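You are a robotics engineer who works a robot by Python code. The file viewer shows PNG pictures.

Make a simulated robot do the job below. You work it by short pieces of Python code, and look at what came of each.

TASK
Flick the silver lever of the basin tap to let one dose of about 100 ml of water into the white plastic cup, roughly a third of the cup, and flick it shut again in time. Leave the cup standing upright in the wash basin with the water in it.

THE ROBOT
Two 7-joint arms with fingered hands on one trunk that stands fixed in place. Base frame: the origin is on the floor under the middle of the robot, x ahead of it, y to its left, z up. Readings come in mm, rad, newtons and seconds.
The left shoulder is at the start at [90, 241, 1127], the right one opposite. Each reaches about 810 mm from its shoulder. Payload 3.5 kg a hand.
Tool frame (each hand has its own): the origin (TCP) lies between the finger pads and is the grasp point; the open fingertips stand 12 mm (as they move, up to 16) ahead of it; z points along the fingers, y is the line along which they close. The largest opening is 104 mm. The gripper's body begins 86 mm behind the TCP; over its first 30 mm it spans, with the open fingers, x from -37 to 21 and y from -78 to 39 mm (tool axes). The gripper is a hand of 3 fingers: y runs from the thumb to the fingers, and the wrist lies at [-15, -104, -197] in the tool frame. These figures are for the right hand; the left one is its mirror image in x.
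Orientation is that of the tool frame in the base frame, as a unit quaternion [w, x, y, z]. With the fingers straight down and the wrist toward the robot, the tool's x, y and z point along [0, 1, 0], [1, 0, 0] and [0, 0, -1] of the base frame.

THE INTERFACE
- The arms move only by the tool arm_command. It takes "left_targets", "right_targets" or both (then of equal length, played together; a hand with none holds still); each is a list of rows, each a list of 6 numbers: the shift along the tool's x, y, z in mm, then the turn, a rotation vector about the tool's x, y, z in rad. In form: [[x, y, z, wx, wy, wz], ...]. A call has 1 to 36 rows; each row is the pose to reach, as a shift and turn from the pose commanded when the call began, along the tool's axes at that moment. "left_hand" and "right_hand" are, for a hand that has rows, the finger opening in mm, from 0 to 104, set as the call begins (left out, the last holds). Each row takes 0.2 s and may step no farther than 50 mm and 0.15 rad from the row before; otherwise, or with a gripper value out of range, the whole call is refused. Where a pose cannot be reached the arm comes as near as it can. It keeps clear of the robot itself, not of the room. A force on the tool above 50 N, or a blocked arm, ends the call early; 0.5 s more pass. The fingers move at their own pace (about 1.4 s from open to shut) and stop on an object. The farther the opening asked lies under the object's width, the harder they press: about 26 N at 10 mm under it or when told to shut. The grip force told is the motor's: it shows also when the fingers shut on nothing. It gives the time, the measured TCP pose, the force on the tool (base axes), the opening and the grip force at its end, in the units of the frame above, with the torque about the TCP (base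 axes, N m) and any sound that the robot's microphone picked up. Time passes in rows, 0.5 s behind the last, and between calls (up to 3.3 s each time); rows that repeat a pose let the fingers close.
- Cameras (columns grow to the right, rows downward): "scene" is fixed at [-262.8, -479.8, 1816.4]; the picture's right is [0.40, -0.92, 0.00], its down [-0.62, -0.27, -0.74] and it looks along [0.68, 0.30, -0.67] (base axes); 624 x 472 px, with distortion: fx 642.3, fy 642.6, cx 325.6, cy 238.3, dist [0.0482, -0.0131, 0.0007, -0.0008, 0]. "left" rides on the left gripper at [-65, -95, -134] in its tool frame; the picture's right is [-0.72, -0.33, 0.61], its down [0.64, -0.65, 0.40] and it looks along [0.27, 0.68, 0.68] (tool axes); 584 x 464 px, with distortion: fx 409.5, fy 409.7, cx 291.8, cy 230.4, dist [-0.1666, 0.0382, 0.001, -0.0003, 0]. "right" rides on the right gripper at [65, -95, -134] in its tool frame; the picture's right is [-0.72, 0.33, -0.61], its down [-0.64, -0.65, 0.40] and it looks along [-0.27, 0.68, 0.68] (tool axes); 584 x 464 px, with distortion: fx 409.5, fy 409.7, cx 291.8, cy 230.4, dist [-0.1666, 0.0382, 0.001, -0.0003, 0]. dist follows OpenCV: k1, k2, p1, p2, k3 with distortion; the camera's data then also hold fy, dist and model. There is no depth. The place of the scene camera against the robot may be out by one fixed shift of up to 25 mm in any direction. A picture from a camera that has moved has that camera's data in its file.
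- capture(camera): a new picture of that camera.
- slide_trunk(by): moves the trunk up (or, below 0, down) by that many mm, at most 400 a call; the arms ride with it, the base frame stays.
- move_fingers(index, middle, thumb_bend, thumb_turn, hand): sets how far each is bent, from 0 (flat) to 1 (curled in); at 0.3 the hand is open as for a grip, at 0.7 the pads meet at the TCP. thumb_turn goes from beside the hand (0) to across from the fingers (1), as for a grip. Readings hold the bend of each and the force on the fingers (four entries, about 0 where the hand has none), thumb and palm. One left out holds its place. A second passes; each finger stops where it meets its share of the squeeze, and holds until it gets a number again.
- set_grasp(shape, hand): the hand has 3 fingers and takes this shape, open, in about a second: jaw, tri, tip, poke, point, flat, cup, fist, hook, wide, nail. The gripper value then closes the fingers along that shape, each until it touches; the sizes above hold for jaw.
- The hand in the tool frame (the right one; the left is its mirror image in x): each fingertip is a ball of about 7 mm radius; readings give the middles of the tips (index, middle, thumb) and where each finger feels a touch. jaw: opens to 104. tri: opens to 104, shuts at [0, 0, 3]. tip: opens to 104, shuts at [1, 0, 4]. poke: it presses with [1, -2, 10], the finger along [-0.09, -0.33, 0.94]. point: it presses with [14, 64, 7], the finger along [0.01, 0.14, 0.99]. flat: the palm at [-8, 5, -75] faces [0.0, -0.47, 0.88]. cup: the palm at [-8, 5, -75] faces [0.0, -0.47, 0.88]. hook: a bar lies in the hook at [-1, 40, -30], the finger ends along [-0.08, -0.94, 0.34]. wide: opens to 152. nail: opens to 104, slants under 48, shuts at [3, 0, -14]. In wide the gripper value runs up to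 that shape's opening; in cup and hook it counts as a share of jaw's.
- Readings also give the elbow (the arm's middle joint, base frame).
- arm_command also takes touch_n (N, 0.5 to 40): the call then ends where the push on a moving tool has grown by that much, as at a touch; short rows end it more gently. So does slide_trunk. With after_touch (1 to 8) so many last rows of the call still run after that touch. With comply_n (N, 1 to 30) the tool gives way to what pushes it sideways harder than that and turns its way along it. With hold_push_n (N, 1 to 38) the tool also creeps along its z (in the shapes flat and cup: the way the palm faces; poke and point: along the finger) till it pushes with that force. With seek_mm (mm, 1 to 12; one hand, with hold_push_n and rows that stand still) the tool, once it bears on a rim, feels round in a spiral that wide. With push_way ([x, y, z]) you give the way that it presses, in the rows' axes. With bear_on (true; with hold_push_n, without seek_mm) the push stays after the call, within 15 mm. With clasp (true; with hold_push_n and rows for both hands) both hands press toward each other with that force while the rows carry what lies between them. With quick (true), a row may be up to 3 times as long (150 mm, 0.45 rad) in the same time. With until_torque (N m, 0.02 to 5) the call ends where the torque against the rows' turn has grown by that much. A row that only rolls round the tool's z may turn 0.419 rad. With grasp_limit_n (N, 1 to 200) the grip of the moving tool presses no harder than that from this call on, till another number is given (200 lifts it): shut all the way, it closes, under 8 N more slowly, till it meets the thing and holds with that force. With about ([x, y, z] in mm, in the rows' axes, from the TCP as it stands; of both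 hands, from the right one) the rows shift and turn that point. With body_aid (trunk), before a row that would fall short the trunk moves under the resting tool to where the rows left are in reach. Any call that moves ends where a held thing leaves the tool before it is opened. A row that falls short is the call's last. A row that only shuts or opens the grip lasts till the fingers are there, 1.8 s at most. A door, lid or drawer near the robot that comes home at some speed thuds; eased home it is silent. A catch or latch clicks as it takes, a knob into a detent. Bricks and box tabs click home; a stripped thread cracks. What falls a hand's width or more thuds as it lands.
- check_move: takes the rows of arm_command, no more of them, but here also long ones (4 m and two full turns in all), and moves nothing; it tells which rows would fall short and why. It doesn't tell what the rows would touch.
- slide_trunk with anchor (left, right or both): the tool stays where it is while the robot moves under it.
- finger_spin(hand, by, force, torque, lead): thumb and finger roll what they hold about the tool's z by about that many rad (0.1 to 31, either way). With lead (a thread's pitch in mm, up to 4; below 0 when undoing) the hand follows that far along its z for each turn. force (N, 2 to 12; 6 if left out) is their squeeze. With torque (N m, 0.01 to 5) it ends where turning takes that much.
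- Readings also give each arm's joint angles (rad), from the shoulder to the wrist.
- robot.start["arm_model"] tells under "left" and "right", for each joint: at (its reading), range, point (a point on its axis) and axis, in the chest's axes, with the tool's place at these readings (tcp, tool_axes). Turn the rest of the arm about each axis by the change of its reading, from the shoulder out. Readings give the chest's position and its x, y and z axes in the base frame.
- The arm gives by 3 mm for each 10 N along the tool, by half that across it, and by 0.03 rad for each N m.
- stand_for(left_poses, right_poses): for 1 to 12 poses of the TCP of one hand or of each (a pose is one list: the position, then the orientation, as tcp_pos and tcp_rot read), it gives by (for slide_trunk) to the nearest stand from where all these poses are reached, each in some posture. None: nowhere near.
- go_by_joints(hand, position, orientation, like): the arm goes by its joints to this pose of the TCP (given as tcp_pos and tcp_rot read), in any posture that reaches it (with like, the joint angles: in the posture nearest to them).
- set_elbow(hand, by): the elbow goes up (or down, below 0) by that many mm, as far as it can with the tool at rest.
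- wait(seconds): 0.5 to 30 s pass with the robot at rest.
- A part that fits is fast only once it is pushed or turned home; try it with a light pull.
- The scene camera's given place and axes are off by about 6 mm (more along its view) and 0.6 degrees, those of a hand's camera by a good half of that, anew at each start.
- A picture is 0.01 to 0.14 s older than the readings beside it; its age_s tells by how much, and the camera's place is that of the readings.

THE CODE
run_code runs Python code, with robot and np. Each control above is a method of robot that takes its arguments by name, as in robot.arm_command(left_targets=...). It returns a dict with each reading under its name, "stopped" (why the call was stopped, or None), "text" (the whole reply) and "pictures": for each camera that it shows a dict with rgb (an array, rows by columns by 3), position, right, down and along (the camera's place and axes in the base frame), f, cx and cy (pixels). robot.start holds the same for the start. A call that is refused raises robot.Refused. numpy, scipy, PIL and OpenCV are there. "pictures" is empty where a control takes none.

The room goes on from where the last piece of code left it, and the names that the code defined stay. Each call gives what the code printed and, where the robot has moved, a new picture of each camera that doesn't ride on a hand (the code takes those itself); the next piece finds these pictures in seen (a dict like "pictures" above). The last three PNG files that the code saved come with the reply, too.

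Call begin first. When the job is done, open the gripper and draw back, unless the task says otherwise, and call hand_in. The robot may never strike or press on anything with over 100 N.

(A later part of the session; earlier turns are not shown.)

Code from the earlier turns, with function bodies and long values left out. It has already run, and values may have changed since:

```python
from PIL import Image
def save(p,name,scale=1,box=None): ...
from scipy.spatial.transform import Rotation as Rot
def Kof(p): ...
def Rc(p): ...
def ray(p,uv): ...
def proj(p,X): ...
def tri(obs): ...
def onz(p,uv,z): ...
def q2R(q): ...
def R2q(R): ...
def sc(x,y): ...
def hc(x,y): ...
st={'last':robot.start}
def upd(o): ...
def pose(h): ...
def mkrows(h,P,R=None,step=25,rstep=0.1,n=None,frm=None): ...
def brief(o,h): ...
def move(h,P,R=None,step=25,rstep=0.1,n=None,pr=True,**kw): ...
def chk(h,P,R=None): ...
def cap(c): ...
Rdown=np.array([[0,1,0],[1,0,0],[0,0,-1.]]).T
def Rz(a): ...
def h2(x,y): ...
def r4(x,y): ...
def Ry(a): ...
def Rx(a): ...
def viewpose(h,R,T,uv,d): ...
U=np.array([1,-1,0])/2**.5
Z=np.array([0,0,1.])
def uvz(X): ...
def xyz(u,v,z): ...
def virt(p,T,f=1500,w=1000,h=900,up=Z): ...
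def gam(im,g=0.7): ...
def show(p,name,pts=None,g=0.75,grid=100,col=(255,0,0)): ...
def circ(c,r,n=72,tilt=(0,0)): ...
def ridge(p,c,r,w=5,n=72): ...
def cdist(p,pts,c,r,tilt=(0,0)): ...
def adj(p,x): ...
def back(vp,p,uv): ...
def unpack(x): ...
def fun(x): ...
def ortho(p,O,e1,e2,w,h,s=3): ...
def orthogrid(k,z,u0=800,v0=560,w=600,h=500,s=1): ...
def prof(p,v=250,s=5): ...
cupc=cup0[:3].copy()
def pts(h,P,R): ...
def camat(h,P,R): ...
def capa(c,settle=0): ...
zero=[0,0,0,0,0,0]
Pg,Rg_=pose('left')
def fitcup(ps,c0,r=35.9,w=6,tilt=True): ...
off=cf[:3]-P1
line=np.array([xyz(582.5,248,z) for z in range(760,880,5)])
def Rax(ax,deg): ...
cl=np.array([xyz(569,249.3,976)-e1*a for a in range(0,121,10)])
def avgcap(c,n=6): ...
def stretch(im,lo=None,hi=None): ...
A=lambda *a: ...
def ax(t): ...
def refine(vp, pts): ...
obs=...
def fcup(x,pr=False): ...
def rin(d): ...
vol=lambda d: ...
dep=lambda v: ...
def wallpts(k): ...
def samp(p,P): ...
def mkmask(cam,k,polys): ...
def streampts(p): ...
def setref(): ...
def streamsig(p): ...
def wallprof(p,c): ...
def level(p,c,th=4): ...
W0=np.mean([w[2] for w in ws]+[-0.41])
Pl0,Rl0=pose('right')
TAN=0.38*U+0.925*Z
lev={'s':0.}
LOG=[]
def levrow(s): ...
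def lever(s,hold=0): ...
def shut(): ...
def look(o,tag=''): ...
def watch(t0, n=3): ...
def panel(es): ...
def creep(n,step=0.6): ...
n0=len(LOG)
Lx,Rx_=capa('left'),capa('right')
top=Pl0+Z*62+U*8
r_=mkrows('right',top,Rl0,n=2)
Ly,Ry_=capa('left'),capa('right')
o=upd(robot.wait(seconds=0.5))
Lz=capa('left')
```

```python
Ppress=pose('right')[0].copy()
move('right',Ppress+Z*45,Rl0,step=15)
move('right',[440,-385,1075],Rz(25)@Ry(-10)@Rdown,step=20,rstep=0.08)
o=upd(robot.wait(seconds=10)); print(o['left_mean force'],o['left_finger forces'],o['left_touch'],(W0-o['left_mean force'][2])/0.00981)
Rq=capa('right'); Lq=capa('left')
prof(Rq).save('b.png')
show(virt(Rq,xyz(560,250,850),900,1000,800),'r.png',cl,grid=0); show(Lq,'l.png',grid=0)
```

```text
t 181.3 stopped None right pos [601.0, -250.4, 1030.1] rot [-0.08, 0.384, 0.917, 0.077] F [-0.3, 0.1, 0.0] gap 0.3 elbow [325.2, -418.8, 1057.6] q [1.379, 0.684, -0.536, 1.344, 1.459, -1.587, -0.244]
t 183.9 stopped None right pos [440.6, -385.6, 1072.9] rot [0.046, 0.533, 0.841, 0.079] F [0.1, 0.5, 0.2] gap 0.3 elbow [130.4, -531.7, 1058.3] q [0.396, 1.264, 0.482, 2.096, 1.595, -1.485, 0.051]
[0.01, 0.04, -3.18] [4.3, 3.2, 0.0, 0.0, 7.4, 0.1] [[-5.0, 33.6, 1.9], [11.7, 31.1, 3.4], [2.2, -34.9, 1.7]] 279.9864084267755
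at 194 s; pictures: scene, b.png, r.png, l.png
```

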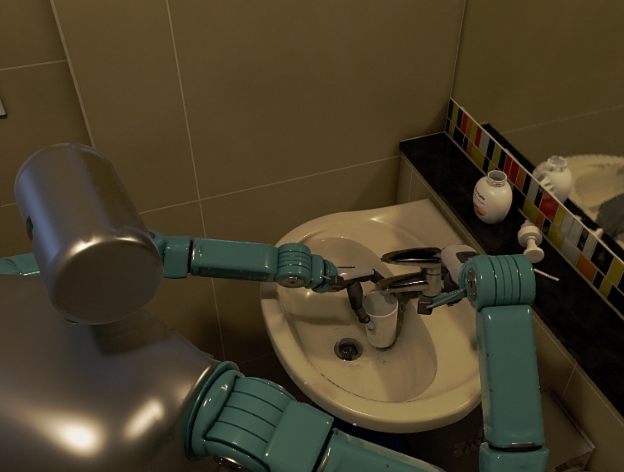

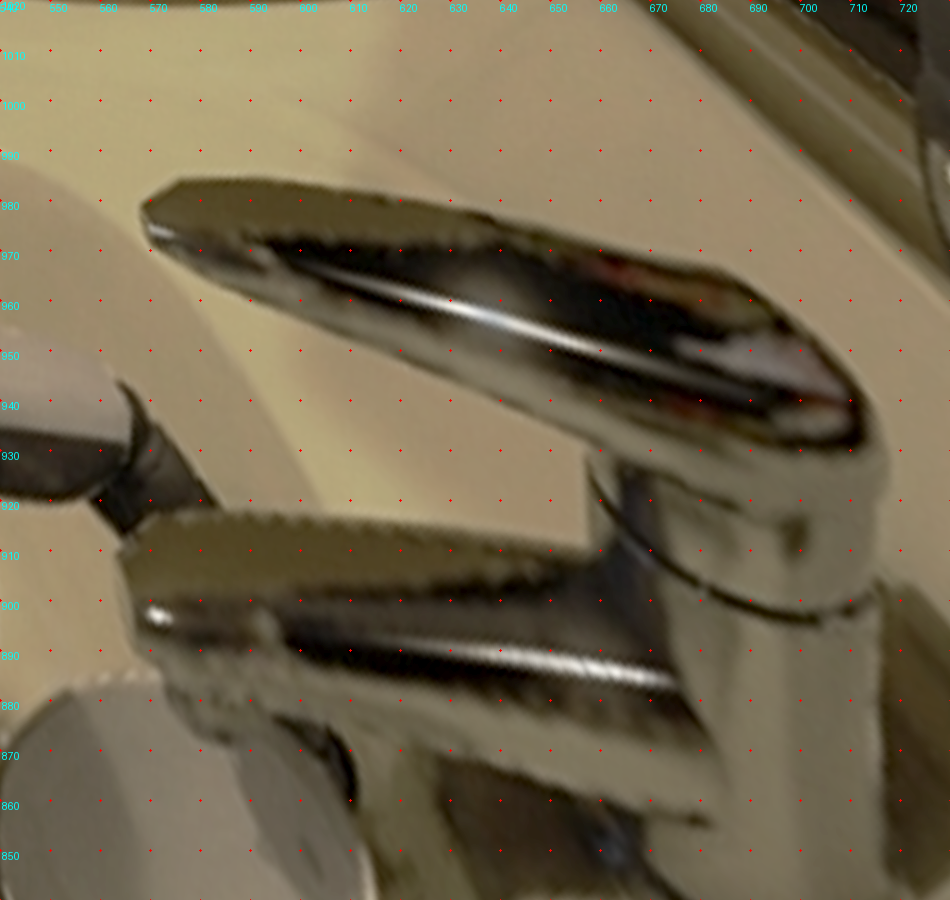

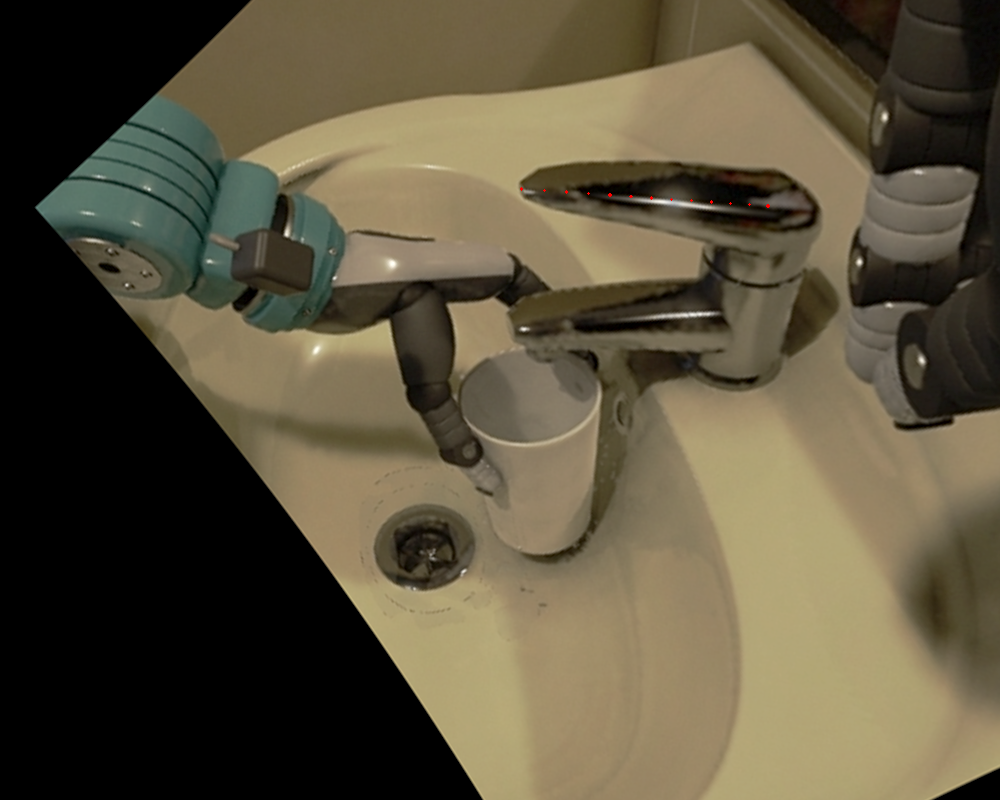

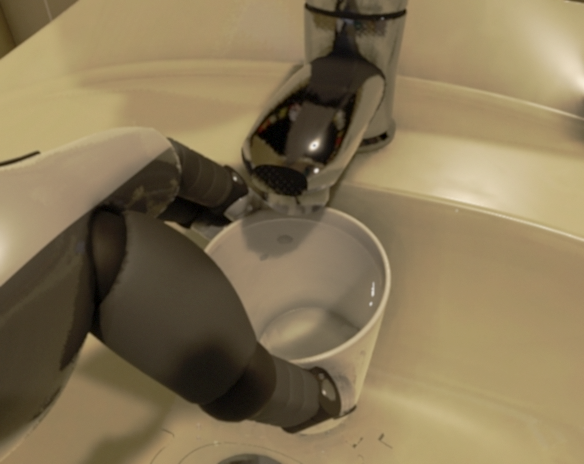

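```python
AM=robot.start['arm_model']
def fk(h,q,o=None):
    o=o or st['last']; m=AM[h]; C=np.array(o['chest axes']).T; c=np.array(o['chest position'])
    R=np.eye(3); t=np.zeros(3); P=[]; AXs=[]
    for i in range(7):
        p=np.array(m['point'][i]); a=np.array(m['axis'][i]); a=a/np.linalg.norm(a)
        P.append(c+C@(R@p+t)); AXs.append(C@R@a)
        Ri=Rot.from_rotvec(a*(q[i]-m['at'][i])).as_matrix(); t=R@(p-Ri@p)+t; R=R@Ri
    return c+C@(R@np.array(m['tcp'])+t),C@R@np.array(m['tool_axes']).T,np.array(P),np.array(AXs)
ql=np.array(st['last']['left_joint angles']); p_,R_,PJ,_=fk('left',ql); print(p_,pose('left')[0],Rot.from_matrix(R_.T@pose('left')[1]).magnitude(),PJ)
def ik(h,P,R,q0,it=25):
    q=np.array(q0,float); lo,hi=np.array(AM[h]['range']).T
    for _ in range(it):
        p,Rq_,PJ,AXs=fk(h,q); e=np.r_[(P-p)/300,Rot.from_matrix(R@Rq_.T).as_rotvec()]
        if np.linalg.norm(e)<1e-3: break
        J=np.vstack([np.cross(AXs,p-PJ).T/300,AXs.T]); w=np.clip(np.minimum(q-lo,hi-q)/0.3,0.05,1)
        Jw=J*w; q=np.clip(q+w*(Jw.T@np.linalg.solve(Jw@Jw.T+0.003*np.eye(6),e)),lo+.02,hi-.02)
    return q,np.linalg.norm(e),PJ
Ph,Rh=pose('left'); cup_t=Rh.T@(obs['La']['c']-Ph); ax_t=Rh.T@Z; print(cup_t,ax_t)
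def pourpose(tilt,psi,yaw,lip):
    d=Rz(psi)@np.array([1.,0,0]); Rt=Rz(yaw)@Rax(np.cross(Z,d),tilt); R=Rt@Rh
    lip_t=cup_t+Rh.T@d*36
    return lip-R@lip_t,R
def basin_h(u,v):
    # rough height of the basin surface
    e=np.sqrt(((u-512)/np.where(u>512,125,122))**2+((v-252)/225)**2)
    h=np.where(e<1,730+135*np.clip((e-0.48)/0.52,0,1)**1.5,868.)
    h=np.where(u>735,920,h); h=np.where(u>775,970,h)
    out=np.sqrt(((np.minimum(u,560)-560)/220)**2+((v-252)/285)**2)>1
    return np.where(out,0,h)
def clearance(P,R,PJ):
    sph=[(P+R@np.array(t),r) for t,r in [([0,-42,0],12),([0,42,0],16),([0,55,-40],18),([8,25,-80],25),([0,-45,-50],16),([8,-40,-105],30),([15,-65,-140],42),([15,-104,-197],50),([-65,-95,-134],25)]]
    sph+=[(PJ[3]+(PJ[5]-PJ[3])*a,50) for a in (0,.33,.66)]
    c=P+R@cup_t; a=R@ax_t
    cups=np.array([c-a*dd+rr_*(R@Rh.T@np.array([np.cos(t),np.sin(t),0])) for dd,rr_ in((0,37),(98,30)) for t in np.arange(0,6.28,0.52)])
    sph+=[(x,0) for x in cups]
    X_=uvz(np.array([s_[0] for s_ in sph])); r=np.array([s_[1] for s_ in sph])
    cb=np.min([X_[:,2]-r*0.8-basin_h(X_[:,0]+du*r*.6,X_[:,1]+dv*r*.6) for du,dv in((1,0),(-1,0),(0,1),(0,-1))],0)
    dt=np.linalg.norm(np.maximum(np.abs(X_-[640,250,925])-[76,20,58],0),axis=1)-r
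    return cb.min(),dt.min(),(604-X_[:,1]-r).min()
res=[]
for psi in range(-130,41,15):
  for yaw in range(-105,46,15):
    for lu,lv in [(500,252),(490,310)]:
        q=ql.copy(); ok=True; mm=9; cl_=[999]*3
        for f in np.linspace(0,1,7):
            lip=xyz(lu,lv,880-55*f); P,R=pourpose(96*f,psi,yaw*f,lip)
            q,e,PJ=ik('left',P,R,q)
            if e>0.01: ok=False;break
            lo,hi=np.array(AM['left']['range']).T; mm=min(mm,np.minimum(q-lo,hi-q).min()); cl_=np.minimum(cl_,clearance(P,R,PJ))
        if ok: res.append((psi,yaw,lu,lv,round(mm,2),*np.round(cl_),q.round(2)))
res.sort(key=lambda r:-min(r[5],r[6],r[4]*150))
for r_ in res[:25]: print(*r_)
```

```text
[ 583.533 -235.248  823.13 ] [ 583.2 -236.4  822.7] 0.0031942088247028256 [[  88.928  175.    1130.575]
 [  88.928  242.    1130.582]
 [ 170.643  222.742 1096.965]
 [ 355.955  149.573 1021.342]
 [ 419.153   85.301  996.361]
 [ 504.298  -80.784  964.206]
 [ 532.04  -114.332  930.656]]
[-16.399   0.319 -24.63 ] [-0.642  0.004 -0.767]
-10 45 500 252 0.15 10.0 29.0 121.0 [ 1.54 -0.06 -1.89  0.84 -0.41  0.86 -1.52]
-100 -45 500 252 0.02 -7.0 -9.0 92.0 [ 1.55 -0.38 -1.89  1.19 -2.82  1.37 -2.53]
-100 -60 500 252 0.03 -7.0 -10.0 92.0 [ 1.87 -0.38 -2.21  1.38 -2.66  1.05 -2.26]
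5 30 500 252 0.18 -10.0 27.0 123.0 [ 1.33  0.03 -1.6   0.91 -0.6   0.77 -1.73]
5 45 500 252 0.18 -10.0 28.0 114.0 [ 1.29  0.14 -1.61  1.24 -0.94  0.35 -1.3 ]
-100 -60 490 310 0.15 -12.0 11.0 74.0 [ 1.92 -0.25 -2.27  1.45 -2.72  0.97 -2.19]
-100 -75 500 252 0.02 -7.0 -13.0 92.0 [ 2.   -0.35 -2.36  1.47 -2.84  0.78 -2.06]
-85 -75 500 252 0.02 17.0 -13.0 100.0 [ 1.69 -0.38 -1.95  1.19 -2.53  1.18 -2.83]
-85 -90 500 252 0.02 17.0 -15.0 100.0 [ 1.94 -0.38 -2.22  1.34 -2.44  0.82 -2.66]
5 30 490 310 0.02 -15.0 47.0 97.0 [ 1.67 -0.11 -2.54  0.78 -2.44 -0.95  0.84]
5 45 490 310 0.02 -15.0 38.0 103.0 [ 1.79 -0.04 -2.54  1.17 -1.97 -0.62  0.48]
-100 -105 500 252 0.02 -7.0 -16.0 92.0 [ 1.68  0.02 -1.96  1.4  -2.84  0.21 -2.98]
-100 -45 490 310 0.04 -19.0 14.0 74.0 [ 1.86 -0.36 -2.23  1.31 -2.53  1.18 -2.23]
-100 -30 490 310 0.02 -28.0 22.0 74.0 [ 1.55 -0.38 -1.88  1.06 -2.75  1.48 -2.47]
-85 -75 490 310 0.04 -29.0 7.0 71.0 [ 1.96 -0.37 -2.27  1.29 -2.32  0.93 -2.58]
-115 -105 500 252 0.02 -32.0 -18.0 98.0 [ 1.59  0.03 -1.96  1.1  -2.84 -0.43 -2.98]
-115 -30 490 310 0.02 -32.0 19.0 78.0 [ 1.81 -0.3  -2.27  1.42 -2.84  1.27 -1.91]
-115 -15 490 310 0.02 -32.0 26.0 78.0 [ 1.67 -0.38 -2.14  1.21 -2.77  1.48 -2.04]
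-85 -60 490 310 0.02 -39.0 11.0 71.0 [ 1.73 -0.38 -2.01  1.09 -2.41  1.26 -2.73]
20 15 500 252 0.23 -40.0 29.0 116.0 [ 1.13 -0.   -1.32  0.84 -0.68  0.8  -2.05]
20 15 490 310 0.3 -40.0 46.0 91.0 [ 1.19  0.03 -1.33  0.69 -0.57  0.96 -2.13]
20 30 500 252 0.23 -40.0 27.0 113.0 [ 1.01  0.1  -1.27  1.17 -0.99  0.39 -1.74]
20 30 490 310 0.3 -40.0 38.0 91.0 [ 1.05  0.17 -1.25  1.11 -0.82  0.51 -1.89]
20 45 500 252 0.23 -40.0 26.0 116.0 [ 0.94  0.11 -1.31  1.35 -2.52  0.14 -0.2 ]
20 45 490 310 0.3 -40.0 14.0 91.0 [ 1.13  0.24 -1.52  1.33 -1.86 -0.03 -0.62]
at 194 s; pictures: none, as the robot has not moved
```

```python
res=[]
for psi in range(-55,1,9):
  for yaw in range(30,111,13):
    for lu,lv,lz in [(500,252,830),(485,230,830),(480,280,835),(505,215,825)]:
        q=ql.copy(); ok=True; mm=9; cl_=[999]*3; emin=9
        for f in np.linspace(0,1,8):
            lip=xyz(lu+25*(1-f),lv,870+(lz-870)*f); P,R=pourpose(96*f,psi,yaw*f,lip)
            q,e,PJ=ik('left',P,R,q)
            if e>0.01: ok=False;break
            lo,hi=np.array(AM['left']['range']).T; mm=min(mm,np.minimum(q-lo,hi-q).min()); emin=min(emin,q[3]); cl_=np.minimum(cl_,clearance(P,R,PJ))
        if ok: res.append((psi,yaw,lu,lv,round(mm,2),*np.round(cl_),round(emin,2),q.round(2)))
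res.sort(key=lambda r:-min(r[5],r[6],r[4]*200))
for r_ in res[:25]: print(*r_)
```

```text
-28 69 500 252 0.15 29.0 26.0 123.0 0.71 [ 1.56 -0.13 -1.75  0.75 -0.73  1.06 -1.04]
-19 56 500 252 0.23 34.0 25.0 124.0 0.8 [ 1.5  -0.08 -1.68  0.8  -0.76  1.01 -1.21]
-19 69 500 252 0.23 36.0 25.0 124.0 1.05 [ 1.49  0.05 -1.68  1.12 -0.98  0.7  -0.83]
-28 82 500 252 0.16 33.0 24.0 123.0 0.92 [ 1.57 -0.   -1.75  1.07 -0.91  0.76 -0.68]
-19 82 500 252 0.23 36.0 22.0 114.0 1.15 [ 1.53  0.09 -1.76  1.32 -1.35  0.44 -0.27]
-28 95 500 252 0.16 36.0 21.0 120.0 1.02 [ 1.6   0.04 -1.81  1.27 -1.2   0.51 -0.19]
-37 95 500 252 0.1 28.0 24.0 113.0 0.73 [ 1.42 -0.06 -1.42  0.98 -1.28  1.04 -0.44]
-19 95 500 252 0.23 36.0 20.0 116.0 1.19 [ 1.53  0.08 -1.78  1.45 -2.08  0.43  0.59]
-10 43 500 252 0.25 22.0 20.0 125.0 0.79 [ 1.41 -0.06 -1.56  0.79 -0.81  1.   -1.4 ]
-10 56 500 252 0.25 22.0 20.0 125.0 1.1 [ 1.38  0.08 -1.55  1.13 -1.05  0.68 -1.02]
-10 69 500 252 0.25 22.0 20.0 114.0 1.23 [ 1.39  0.13 -1.63  1.34 -1.48  0.43 -0.43]
-10 82 500 252 0.25 22.0 20.0 121.0 1.28 [ 1.31  0.12 -1.57  1.47 -2.26  0.49  0.37]
-28 82 505 215 0.12 22.0 19.0 134.0 0.91 [ 1.23 -0.09 -1.21  1.09 -1.61  1.04 -0.47]
-28 95 505 215 0.11 25.0 19.0 134.0 1.0 [ 1.16 -0.06 -1.2   1.27 -1.91  0.95 -0.08]
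-28 108 500 252 0.15 36.0 19.0 123.0 1.07 [ 1.7   0.01 -1.95  1.4  -1.74  0.35  0.61]
-37 108 500 252 0.09 31.0 21.0 113.0 0.83 [ 1.38  0.01 -1.42  1.2  -1.53  0.88 -0.03]
-28 108 505 215 0.09 28.0 19.0 134.0 1.03 [ 1.08 -0.07 -1.19  1.39 -2.25  0.95  0.3 ]
-19 108 500 252 0.21 36.0 18.0 124.0 1.21 [ 1.44  0.04 -1.7   1.51 -2.52  0.66  1.06]
-19 56 505 215 0.18 21.0 17.0 139.0 0.84 [ 1.25 -0.16 -1.17  0.84 -1.4   1.15 -1.02]
-19 69 505 215 0.2 26.0 17.0 139.0 1.04 [ 1.15 -0.06 -1.16  1.14 -1.66  0.98 -0.63]
-19 82 505 215 0.19 29.0 17.0 139.0 1.13 [ 1.07 -0.03 -1.15  1.32 -1.99  0.89 -0.23]
-19 95 505 215 0.17 32.0 17.0 139.0 1.16 [ 0.99 -0.06 -1.15  1.44 -2.37  0.89  0.16]
-19 108 505 215 0.14 32.0 17.0 139.0 1.17 [ 0.92 -0.12 -1.15  1.48 -2.71  0.96  0.49]
-10 95 500 252 0.16 22.0 17.0 125.0 1.3 [ 1.2   0.07 -1.49  1.53 -2.7   0.71  0.77]
-28 69 505 215 0.1 18.0 14.0 134.0 0.73 [ 1.32 -0.19 -1.23  0.79 -1.38  1.21 -0.85]
at 194 s; pictures: none, as the robot has not moved
```

```python
PSI,YAW=-19,62
def pp(f): return pourpose(96*f,PSI,YAW*f,xyz(497+23*(1-f),255,868-38*f))
def rows_to(h,poses):
    p0,R0_=pose(h); return [list(map(float,np.r_[R0_.T@(P-p0),Rot.from_matrix(R0_.T@R).as_rotvec()])) for P,R in poses]
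o=upd(robot.arm_command(left_targets=[zero]*4,left_hand=0,grasp_limit_n=12)); print(o['left_finger forces'],o['left_touch'])
P0_,R0p=pp(0); print(uvz(P0_),uvz(Ph))
mid=Ph-U*45
move('left',mid,Rh,step=3,touch_n=5)
move('left',P0_,Rh,step=3,touch_n=5)
print(robot.check_move(left_targets=rows_to('left',[pp(f) for f in np.linspace(0,1,25)[1:]]))['text'])
Rq=capa('right',0.5); Lq=capa('left')
show(virt(Rq,xyz(510,250,850),700,900,700),'r.png',grid=0); show(Lq,'l.png',grid=0)
```

```text
[7.6, 4.9, 0.1, 0.0, 12.4, 0.0] [[-4.5, 32.7, 1.7], [9.2, 30.5, 4.0], [1.3, -34.7, 1.7]]
[489.335 236.467 838.586] [579.545 245.225 822.7  ]
t 201.9 stopped None left pos [553.4, -203.5, 823.9] rot [0.222, 0.72, 0.604, -0.26] F [0.0, 0.0, -3.6] gap 58.1 elbow [362.0, 203.0, 1004.1] q [1.333, -0.026, -1.536, 1.213, -2.496, 0.648, -1.543]
t 205.7 stopped None left pos [512.6, -180.1, 839.6] rot [0.222, 0.72, 0.604, -0.26] F [0.6, 0.1, -2.8] gap 58.1 elbow [362.8, 246.1, 997.4] q [1.307, 0.106, -1.515, 1.518, -2.613, 0.799, -1.421]
every row is in reach
left fingertips at the last pose, as now bent (base frame): [[514.0, -193.0, 831.0], [497.0, -191.0, 834.0], [521.0, -195.0, 906.0]]
at 206 s; pictures: scene, r.png, l.png
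```

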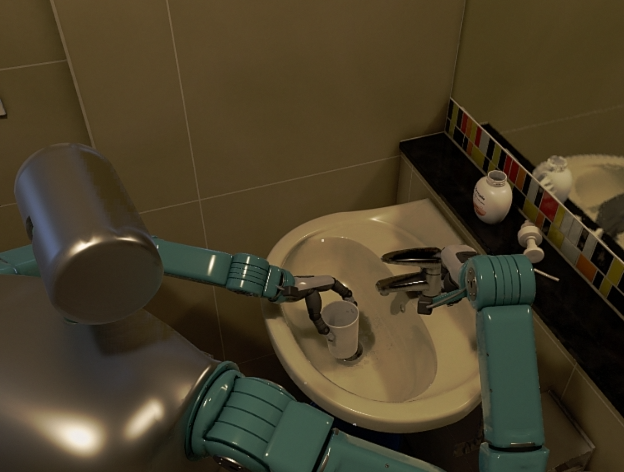

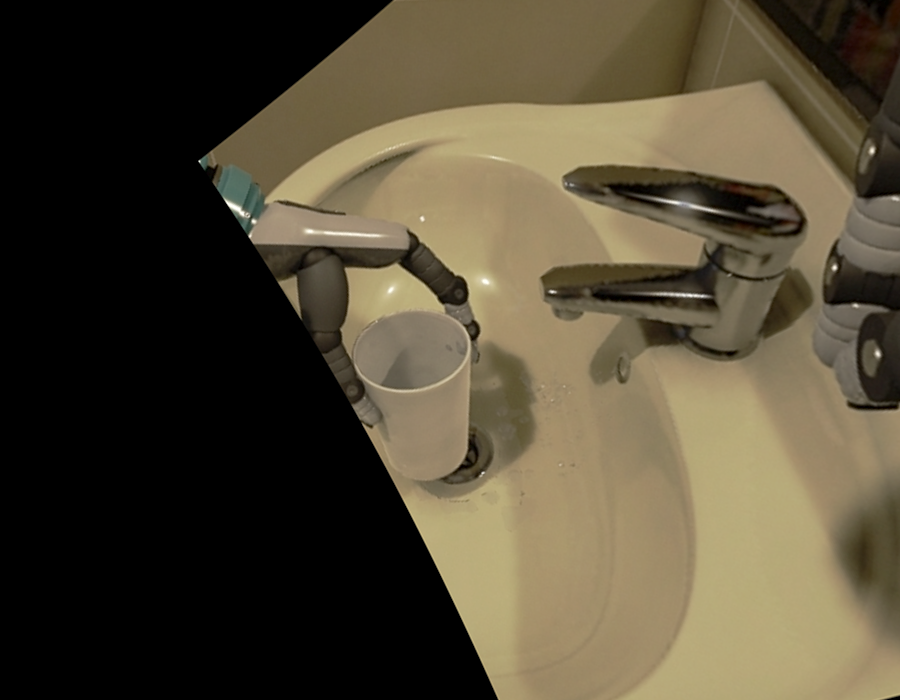

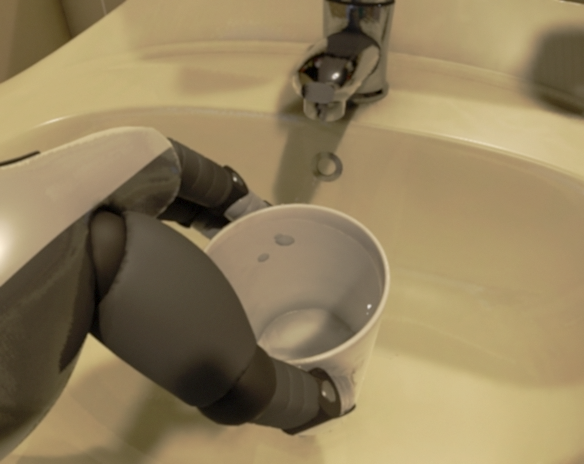

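```python
def pour(f0,f1,n,**kw):
    o=upd(robot.arm_command(left_targets=rows_to('left',[pp(f) for f in np.linspace(f0,f1,n+1)[1:]]),**kw)); brief(o,'left'); print(o['left_finger forces'],o.get('left_touch')); return o
pour(0,0.42,30,touch_n=8)
Rq=capa('right'); Lq=capa('left')
show(virt(Rq,xyz(510,250,850),700,900,700),'r.png',grid=0); show(Lq,'l.png',grid=0)
```

```text
t 213.3 stopped None left pos [493.6, -188.8, 852.7] rot [0.022, 0.45, 0.79, -0.416] F [-0.1, -0.8, -2.6] gap 57.8 elbow [376.3, 189.4, 1049.6] q [1.491, -0.07, -1.494, 1.248, -1.927, 1.138, -1.136]
[8.3, 5.7, 0.1, 0.1, 12.3, 0.1] [[-4.4, 32.3, 3.4], [10.1, 32.2, 4.2], [1.3, -34.3, 2.2]]
at 213 s; pictures: scene, r.png, l.png
```

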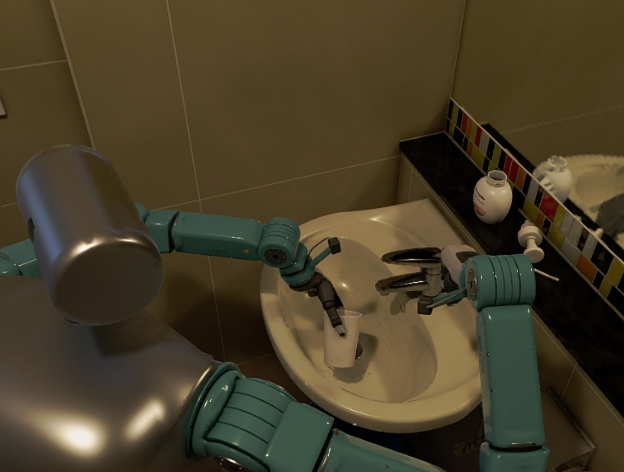

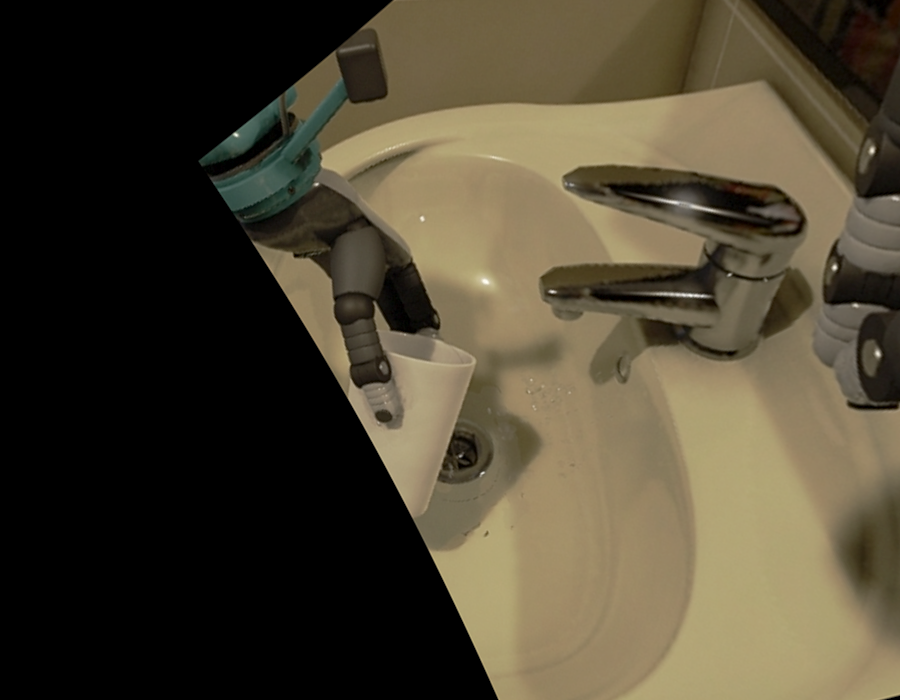

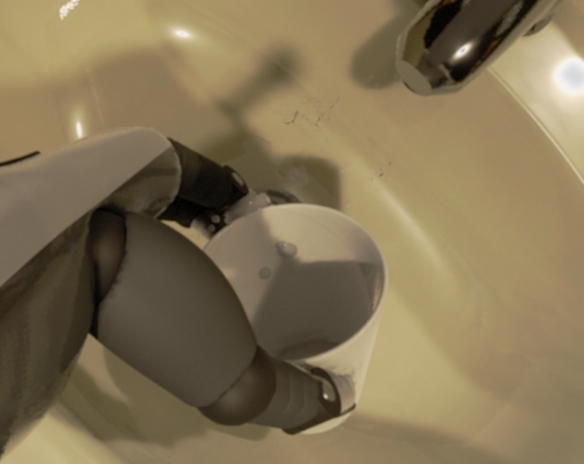

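```python
for f in (0.5,0.6,0.7,0.8,0.9,1.0):
    P,R=pp(f); print(f,'cam',uvz(P+R@[-65,-95,-134]).round(),'wrist',uvz(P+R@[15,-104,-197]).round(),'knuckle',uvz(P+R@[0,55,-45]).round(),'cup base',uvz(P+R@(cup_t-ax_t*98)).round())
pour(0.42,0.75,28,touch_n=8)
Rq=capa('right'); Lq=capa('left')
show(virt(Rq,xyz(510,250,850),700,900,700),'r.png',grid=0); show(Lq,'l.png',grid=0)
```

```text
0.5 cam [ 491.  260. 1027.] wrist [ 397.  298. 1043.] knuckle [487. 285. 842.] cup base [456. 174. 810.]
0.6 cam [ 502.  284. 1021.] wrist [ 406.  315. 1041.] knuckle [481. 281. 836.] cup base [460. 164. 823.]
0.7 cam [ 506.  311. 1011.] wrist [ 409.  334. 1033.] knuckle [476. 277. 831.] cup base [467. 157. 837.]
0.8 cam [505. 337. 996.] wrist [ 407.  354. 1020.] knuckle [471. 272. 825.] cup base [476. 155. 850.]
0.9 cam [497. 362. 977.] wrist [ 398.  372. 1001.] knuckle [467. 266. 820.] cup base [485. 156. 864.]
1.0 cam [484. 384. 953.] wrist [385. 387. 978.] knuckle [463. 260. 816.] cup base [494. 161. 876.]
t 222.8 stopped None left pos [505.3, -195.3, 863.3] rot [-0.076, 0.178, 0.798, -0.571] F [-0.7, 0.2, -2.1] gap 57.8 elbow [380.8, 184.7, 1051.0] q [1.491, -0.091, -1.475, 0.984, -1.429, 1.11, -1.023]
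[8.1, 5.2, 0.0, 0.1, 12.3, 0.1] [[-5.1, 32.8, 3.0], [9.6, 32.2, 4.2], [1.5, -35.0, 2.2]]
at 223 s; pictures: scene, r.png, l.png
```

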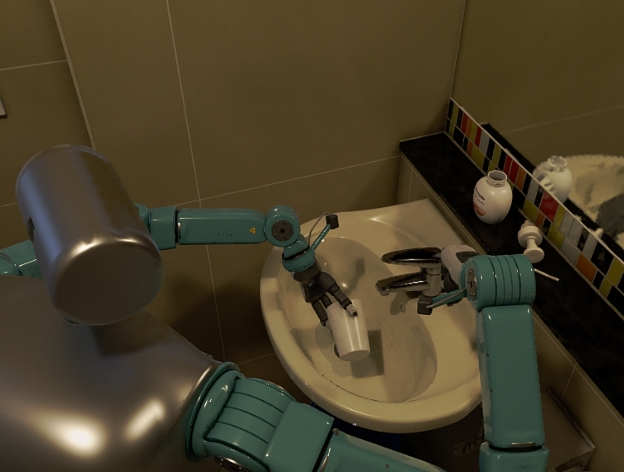

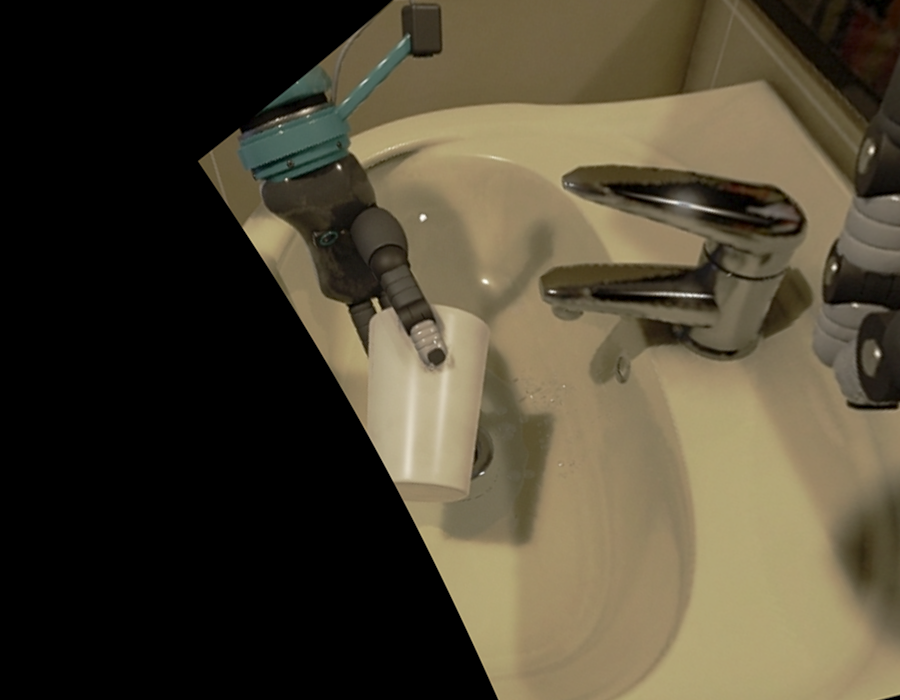

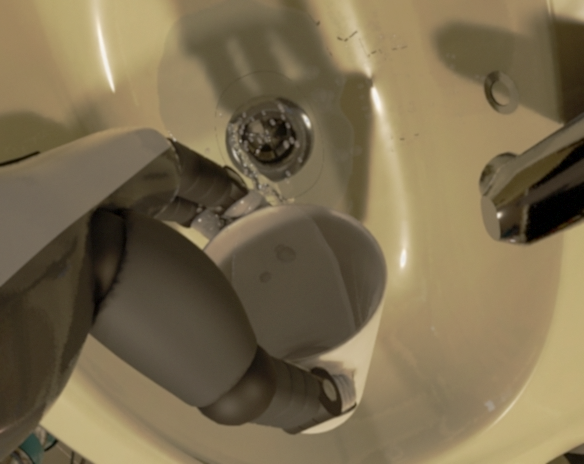

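```python
pour(0.75,1.0,24,touch_n=8)
o=upd(robot.wait(seconds=6)); print(o['left_mean force'])
Rq=capa('right'); Lq=capa('left')
show(virt(Rq,xyz(510,250,850),700,900,700),'r.png',grid=0); show(Lq,'l.png',grid=0)
```

```text
t 231.6 stopped None left pos [514.3, -190.5, 869.1] rot [-0.11, -0.017, 0.714, -0.691] F [-0.5, 0.7, -1.0] gap 57.8 elbow [373.8, 213.3, 1018.8] q [1.379, 0.014, -1.435, 1.005, -1.136, 0.956, -0.946]
[7.9, 5.0, 0.0, 0.0, 12.5, 0.1] [[-4.4, 31.3, 3.1], [10.6, 32.4, 3.6], [1.1, -34.9, 2.6]]
[0.02, -0.03, -0.49]
at 238 s; pictures: scene, r.png, l.png
```

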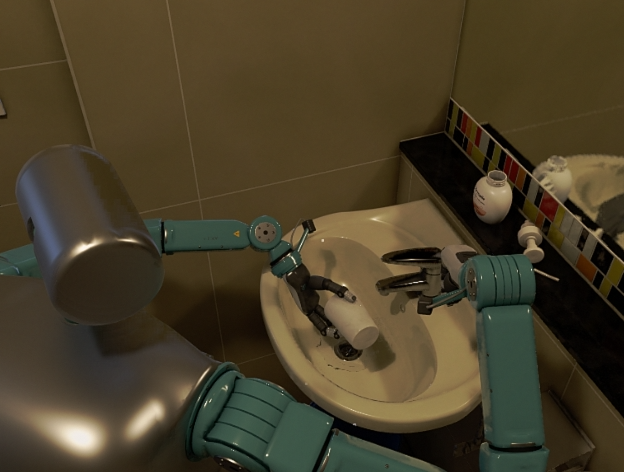

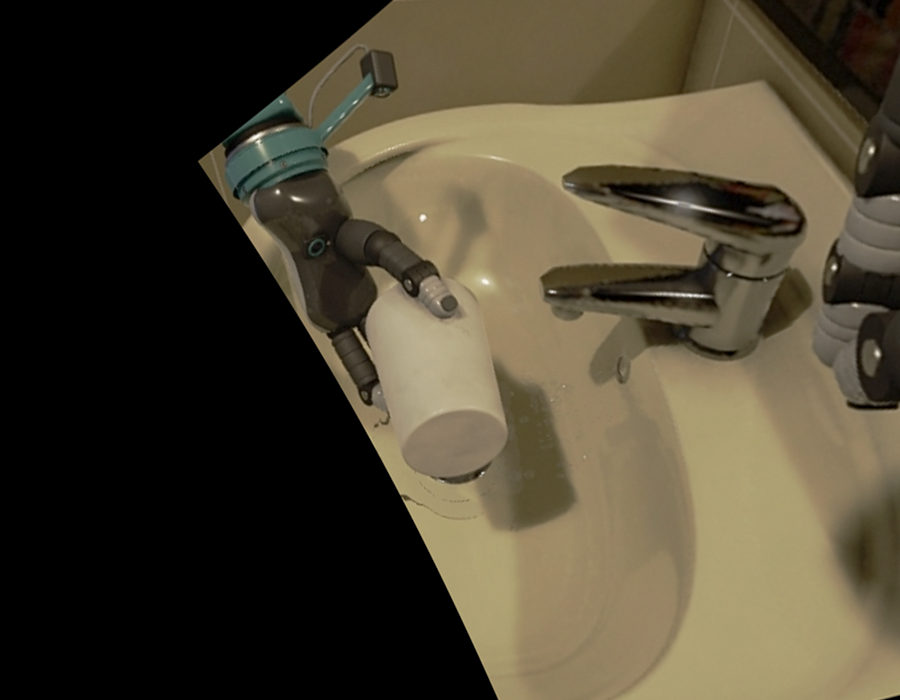

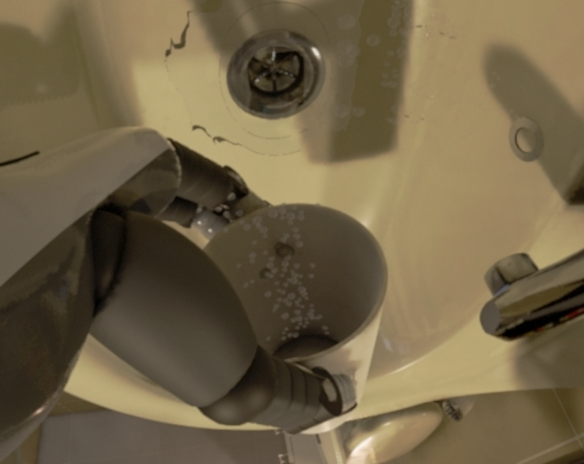

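```python
pour(1.0,0.5,18,touch_n=10); pour(0.5,0,18,touch_n=10)
move('left',xyz(535,235,830),Rh,step=6,touch_n=5)
o=upd(robot.wait(seconds=20)); print(o['left_mean force'])
Rq=avgcap('right',4); Lq=avgcap('left',4)
Pn,Rn=pose('left')
cq=fitcup([Lq,Rq],Pn+Rn@cup_t,w=8)
a=ax(cq[3:])
P_=np.r_[circ(cq[:3],35.9,72,cq[3:]),circ(cq[:3]-a*94,25,36,cq[3:]),circ(cq[:3]-a*97,29,36,cq[3:])]
VRq=virt(Rq,cq[:3]-[0,0,40],2000,800,900); VLq=virt(Lq,cq[:3]-[0,0,20],1300,900,800)
show(VRq,'r.png',P_); show(VLq,'l.png',P_)
```

```text
t 241.8 stopped None left pos [496.1, -191.4, 855.4] rot [-0.009, 0.385, 0.804, -0.453] F [-0.2, 0.6, 0.0] gap 57.8 elbow [384.3, 185.1, 1075.3] q [1.599, -0.091, -1.628, 1.162, -1.656, 1.049, -1.093]
[7.8, 5.0, 0.0, 0.0, 12.4, 0.1] [[-5.0, 31.4, 2.7], [9.5, 32.3, 3.9], [1.0, -35.1, 1.7]]
t 246.0 stopped None left pos [512.0, -179.8, 839.9] rot [0.221, 0.721, 0.604, -0.258] F [-0.4, 0.8, -0.5] gap 57.8 elbow [382.7, 241.0, 1045.5] q [1.513, 0.098, -1.758, 1.532, -2.604, 0.703, -1.148]
[7.7, 4.9, 0.1, 0.0, 12.5, 0.0] [[-5.1, 31.2, 2.8], [10.4, 32.2, 4.6], [1.0, -34.9, 1.5]]
t 248.4 stopped None left pos [546.8, -211.6, 830.1] rot [0.225, 0.721, 0.603, -0.258] F [0.0, -0.5, -0.9] gap 57.8 elbow [374.7, 197.9, 1034.3] q [1.477, -0.044, -1.728, 1.246, -2.498, 0.593, -1.306]
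[-0.04, 0.0, -0.44]
cup [ 543.582 -203.923  859.055] [528.566 240.175 859.055] tilt deg [-5.649  1.928] res 0.4018804832900279 [44, 72]
at 268 s; pictures: scene, r.png, l.png
```

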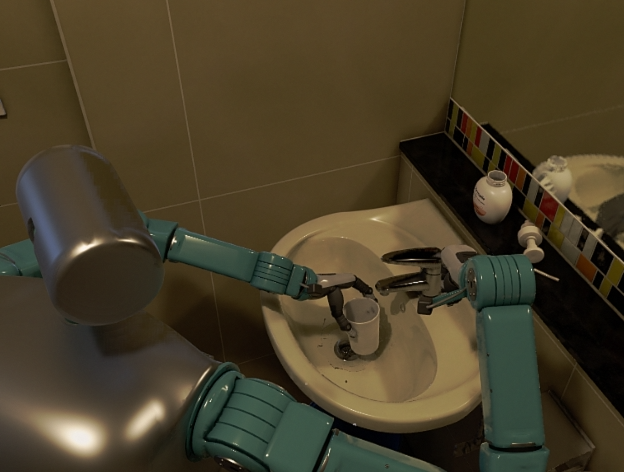

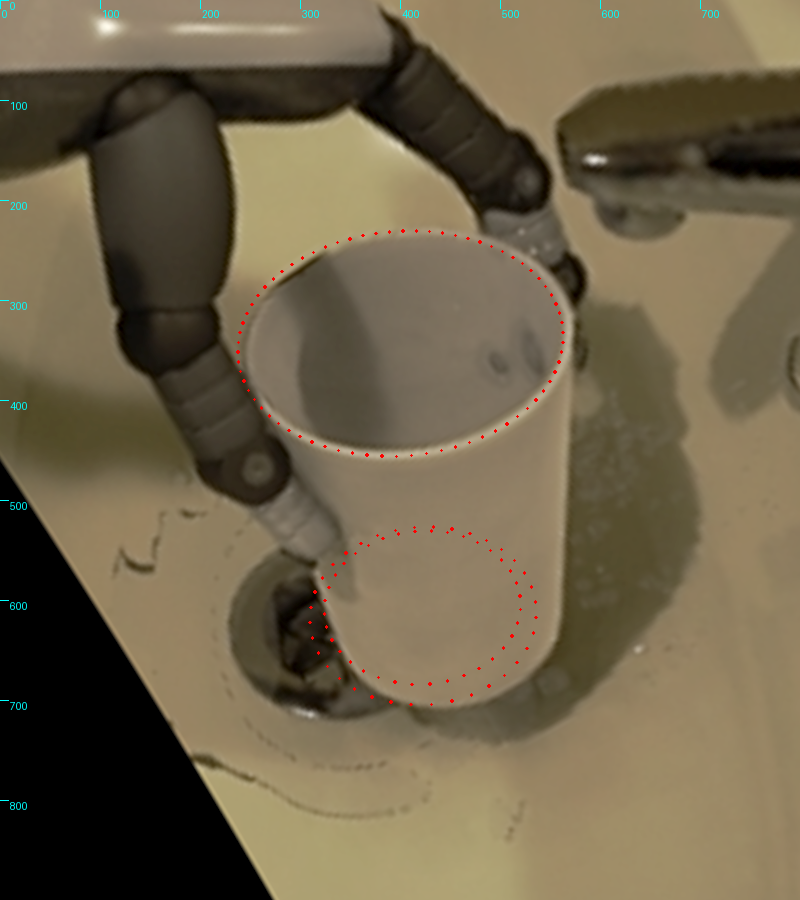

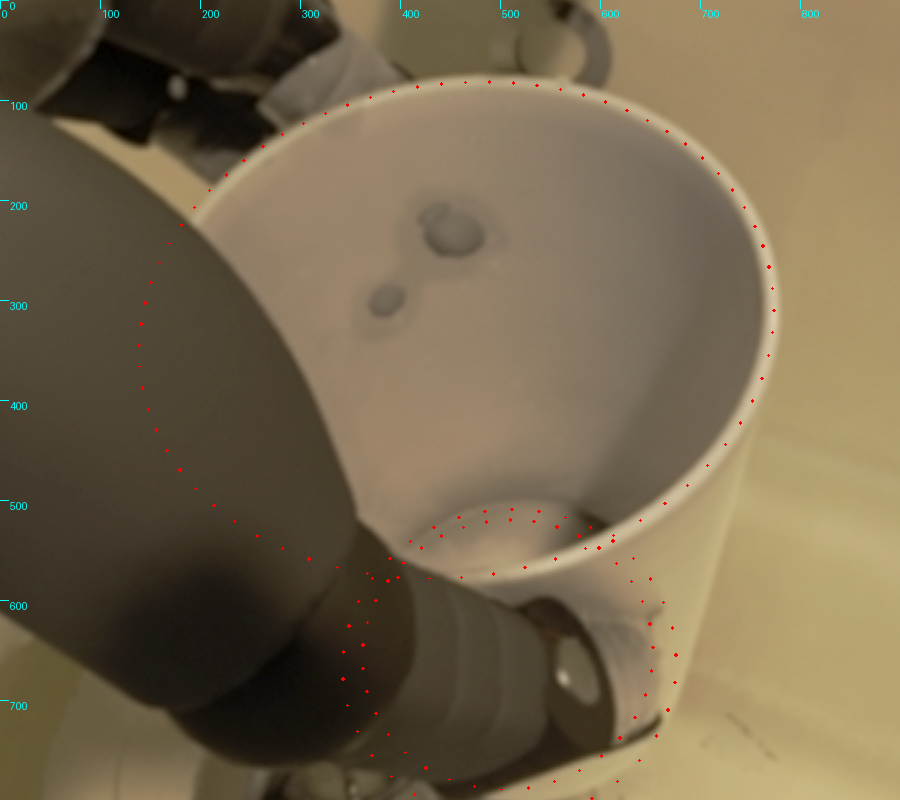

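```python
Rset=Rot.from_rotvec(np.radians([7.0,-1.2,0])).as_matrix()@Rn
move('left',Pg+[0.5,0,12],Rset,step=4,rstep=0.02,touch_n=5)
Rq=capa('right',0.5)
o=move('left',Pg+[0.5,0,-4],Rset,step=1,touch_n=2)
o=upd(robot.wait(seconds=1)); print(o['left_mean force'],o['left_tcp_pos'])
Rq2=capa('right'); Lq=capa('left')
P_=np.r_[circ(cupc,35.9,36),circ(cupc-Z*97,29,36)]
show(virt(Rq2,cupc-[0,0,40],2000,800,900),'r.png',P_)
```

```text
t 270.2 stopped None left pos [532.3, -225.9, 808.6] rot [0.186, 0.734, 0.616, -0.218] F [0.2, 0.5, -0.3] gap 57.8 elbow [364.2, 171.2, 1019.6] q [1.401, -0.133, -1.651, 1.176, -2.512, 0.744, -1.45]
t 274.2 stopped stopped in row 15 (left hand): the force on the tool changed by as much as was asked; the commanded pose now lies on the row's line, as far along as the tool got left pos [535.5, -225.3, 797.6] rot [0.185, 0.735, 0.616, -0.212] F [0.1, -0.1, 0.9] gap 57.8 elbow [362.3, 170.2, 1013.7] q [1.386, -0.145, -1.663, 1.143, -2.531, 0.724, -1.452]
[-0.06, 0.11, 0.73] [535.5, -225.4, 797.8]
at 275 s; pictures: scene, r.png
```

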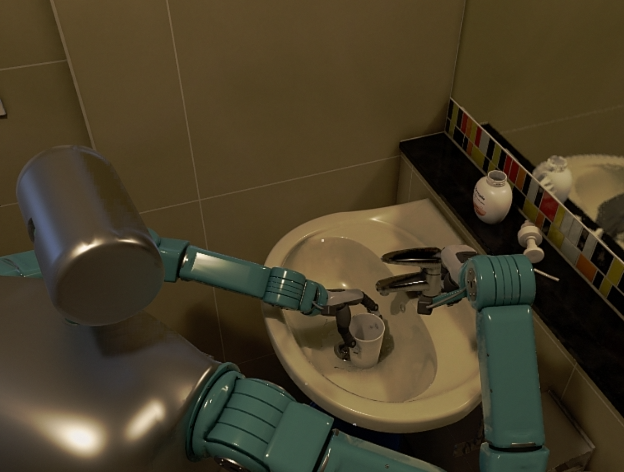

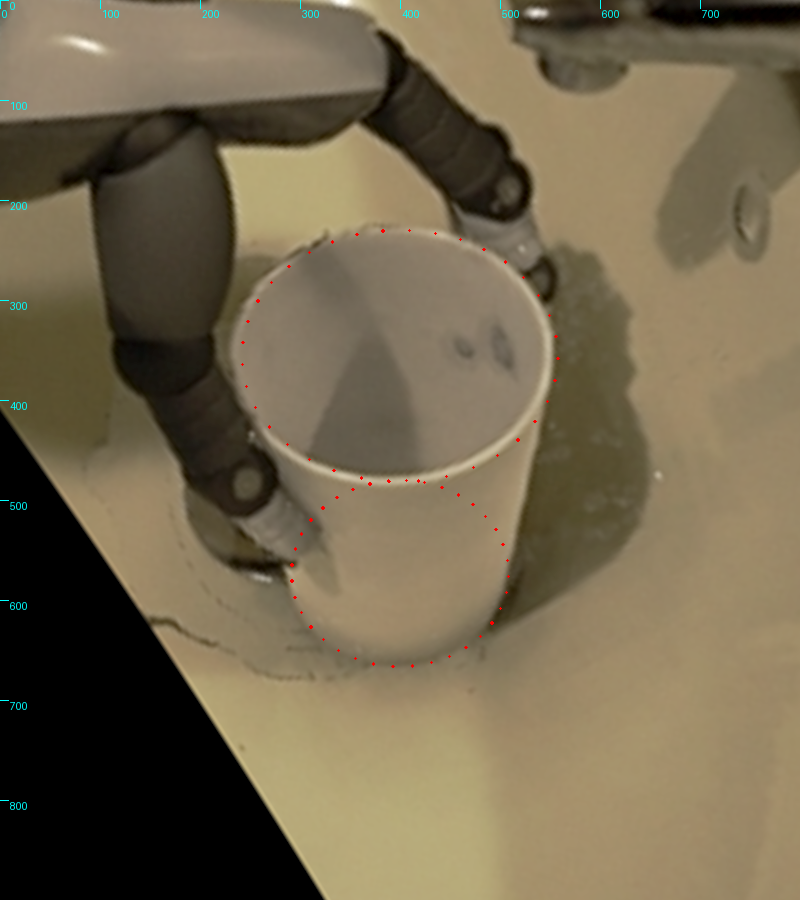

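```python
o=upd(robot.arm_command(left_targets=[zero]*3,left_hand=0,grasp_limit_n=5))
o=upd(robot.arm_command(left_targets=[zero]*4,left_hand=88))
Lq=capa('left',0.5); Rq=capa('right'); cq=fitcup([Lq,Rq],cupc)
move('left',Pg,Rg_,step=3,rstep=0.03); move('left',Pg,Rg_,n=1)
o=upd(robot.arm_command(left_targets=[zero]*10,left_hand=0,grasp_limit_n=7.9)); print(o['left_finger forces'],o['left_touch'])
move('left',pose('left')[0]+Z*22,Rg_,step=4)
move('left',xyz(560,236,852)-off,Rg_,step=4,touch_n=3)
move('left',xyz(579,247,854)-off,Rg_,step=4,touch_n=3)
Lq=capa('left',1); Rq=capa('right'); cq=fitcup([Lq,Rq],pose('left')[0]+off)
a=ax(cq[3:]); P_=np.r_[circ(cq[:3],35.9,72,cq[3:]),circ(cq[:3]-a*94,25,36,cq[3:]),line]
show(virt(Rq,cq[:3]-[0,0,30],2000,800,900),'r.png',P_); show(virt(Lq,cq[:3]-[0,0,20],1300,900,800),'l.png',P_)
```

```text
cup [ 533.869 -222.458  827.916] [534.804 220.201 827.916] tilt deg [0.395 1.803] res 0.5238948884127028 [50, 72]
t 280.0 stopped None left pos [535.6, -224.8, 797.7] rot [0.221, 0.72, 0.605, -0.259] F [-0.1, -0.7, 0.9] gap 89.8 elbow [357.9, 182.9, 1001.0] q [1.333, -0.089, -1.628, 1.173, -2.585, 0.62, -1.401]
t 280.6 stopped None left pos [534.6, -225.7, 797.5] rot [0.225, 0.72, 0.604, -0.26] F [0.5, 0.2, -1.1] gap 89.8 elbow [357.1, 186.9, 996.5] q [1.325, -0.086, -1.625, 1.176, -2.602, 0.614, -1.393]
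[3.4, 3.1, 0.1, 0.0, 6.7, 0.1] [[-5.6, 34.3, 1.2], [10.7, 33.5, 4.5], [0.6, -34.2, 1.8]]
t 285.3 stopped None left pos [535.7, -222.9, 821.4] rot [0.218, 0.723, 0.603, -0.259] F [-0.5, -0.3, -0.7] gap 64.0 elbow [366.1, 189.0, 1013.5] q [1.377, -0.07, -1.616, 1.23, -2.541, 0.66, -1.41]
t 287.3 stopped None left pos [561.6, -232.8, 820.3] rot [0.225, 0.72, 0.604, -0.259] F [-0.6, 0.3, 0.8] gap 61.7 elbow [364.7, 169.3, 1020.6] q [1.4, -0.141, -1.628, 1.047, -2.428, 0.565, -1.511]
t 289.2 stopped None left pos [587.3, -235.4, 823.3] rot [0.223, 0.718, 0.604, -0.264] F [0.1, -0.6, -1.7] gap 61.7 elbow [363.0, 150.1, 1029.8] q [1.431, -0.208, -1.642, 0.867, -2.227, 0.489, -1.688]
cup [ 585.897 -230.891  855.361] [577.556 251.027 855.361] tilt deg [-1.041  2.23 ] res 0.2589694035050323 [51, 71]
at 290 s; pictures: scene, r.png, l.png
```

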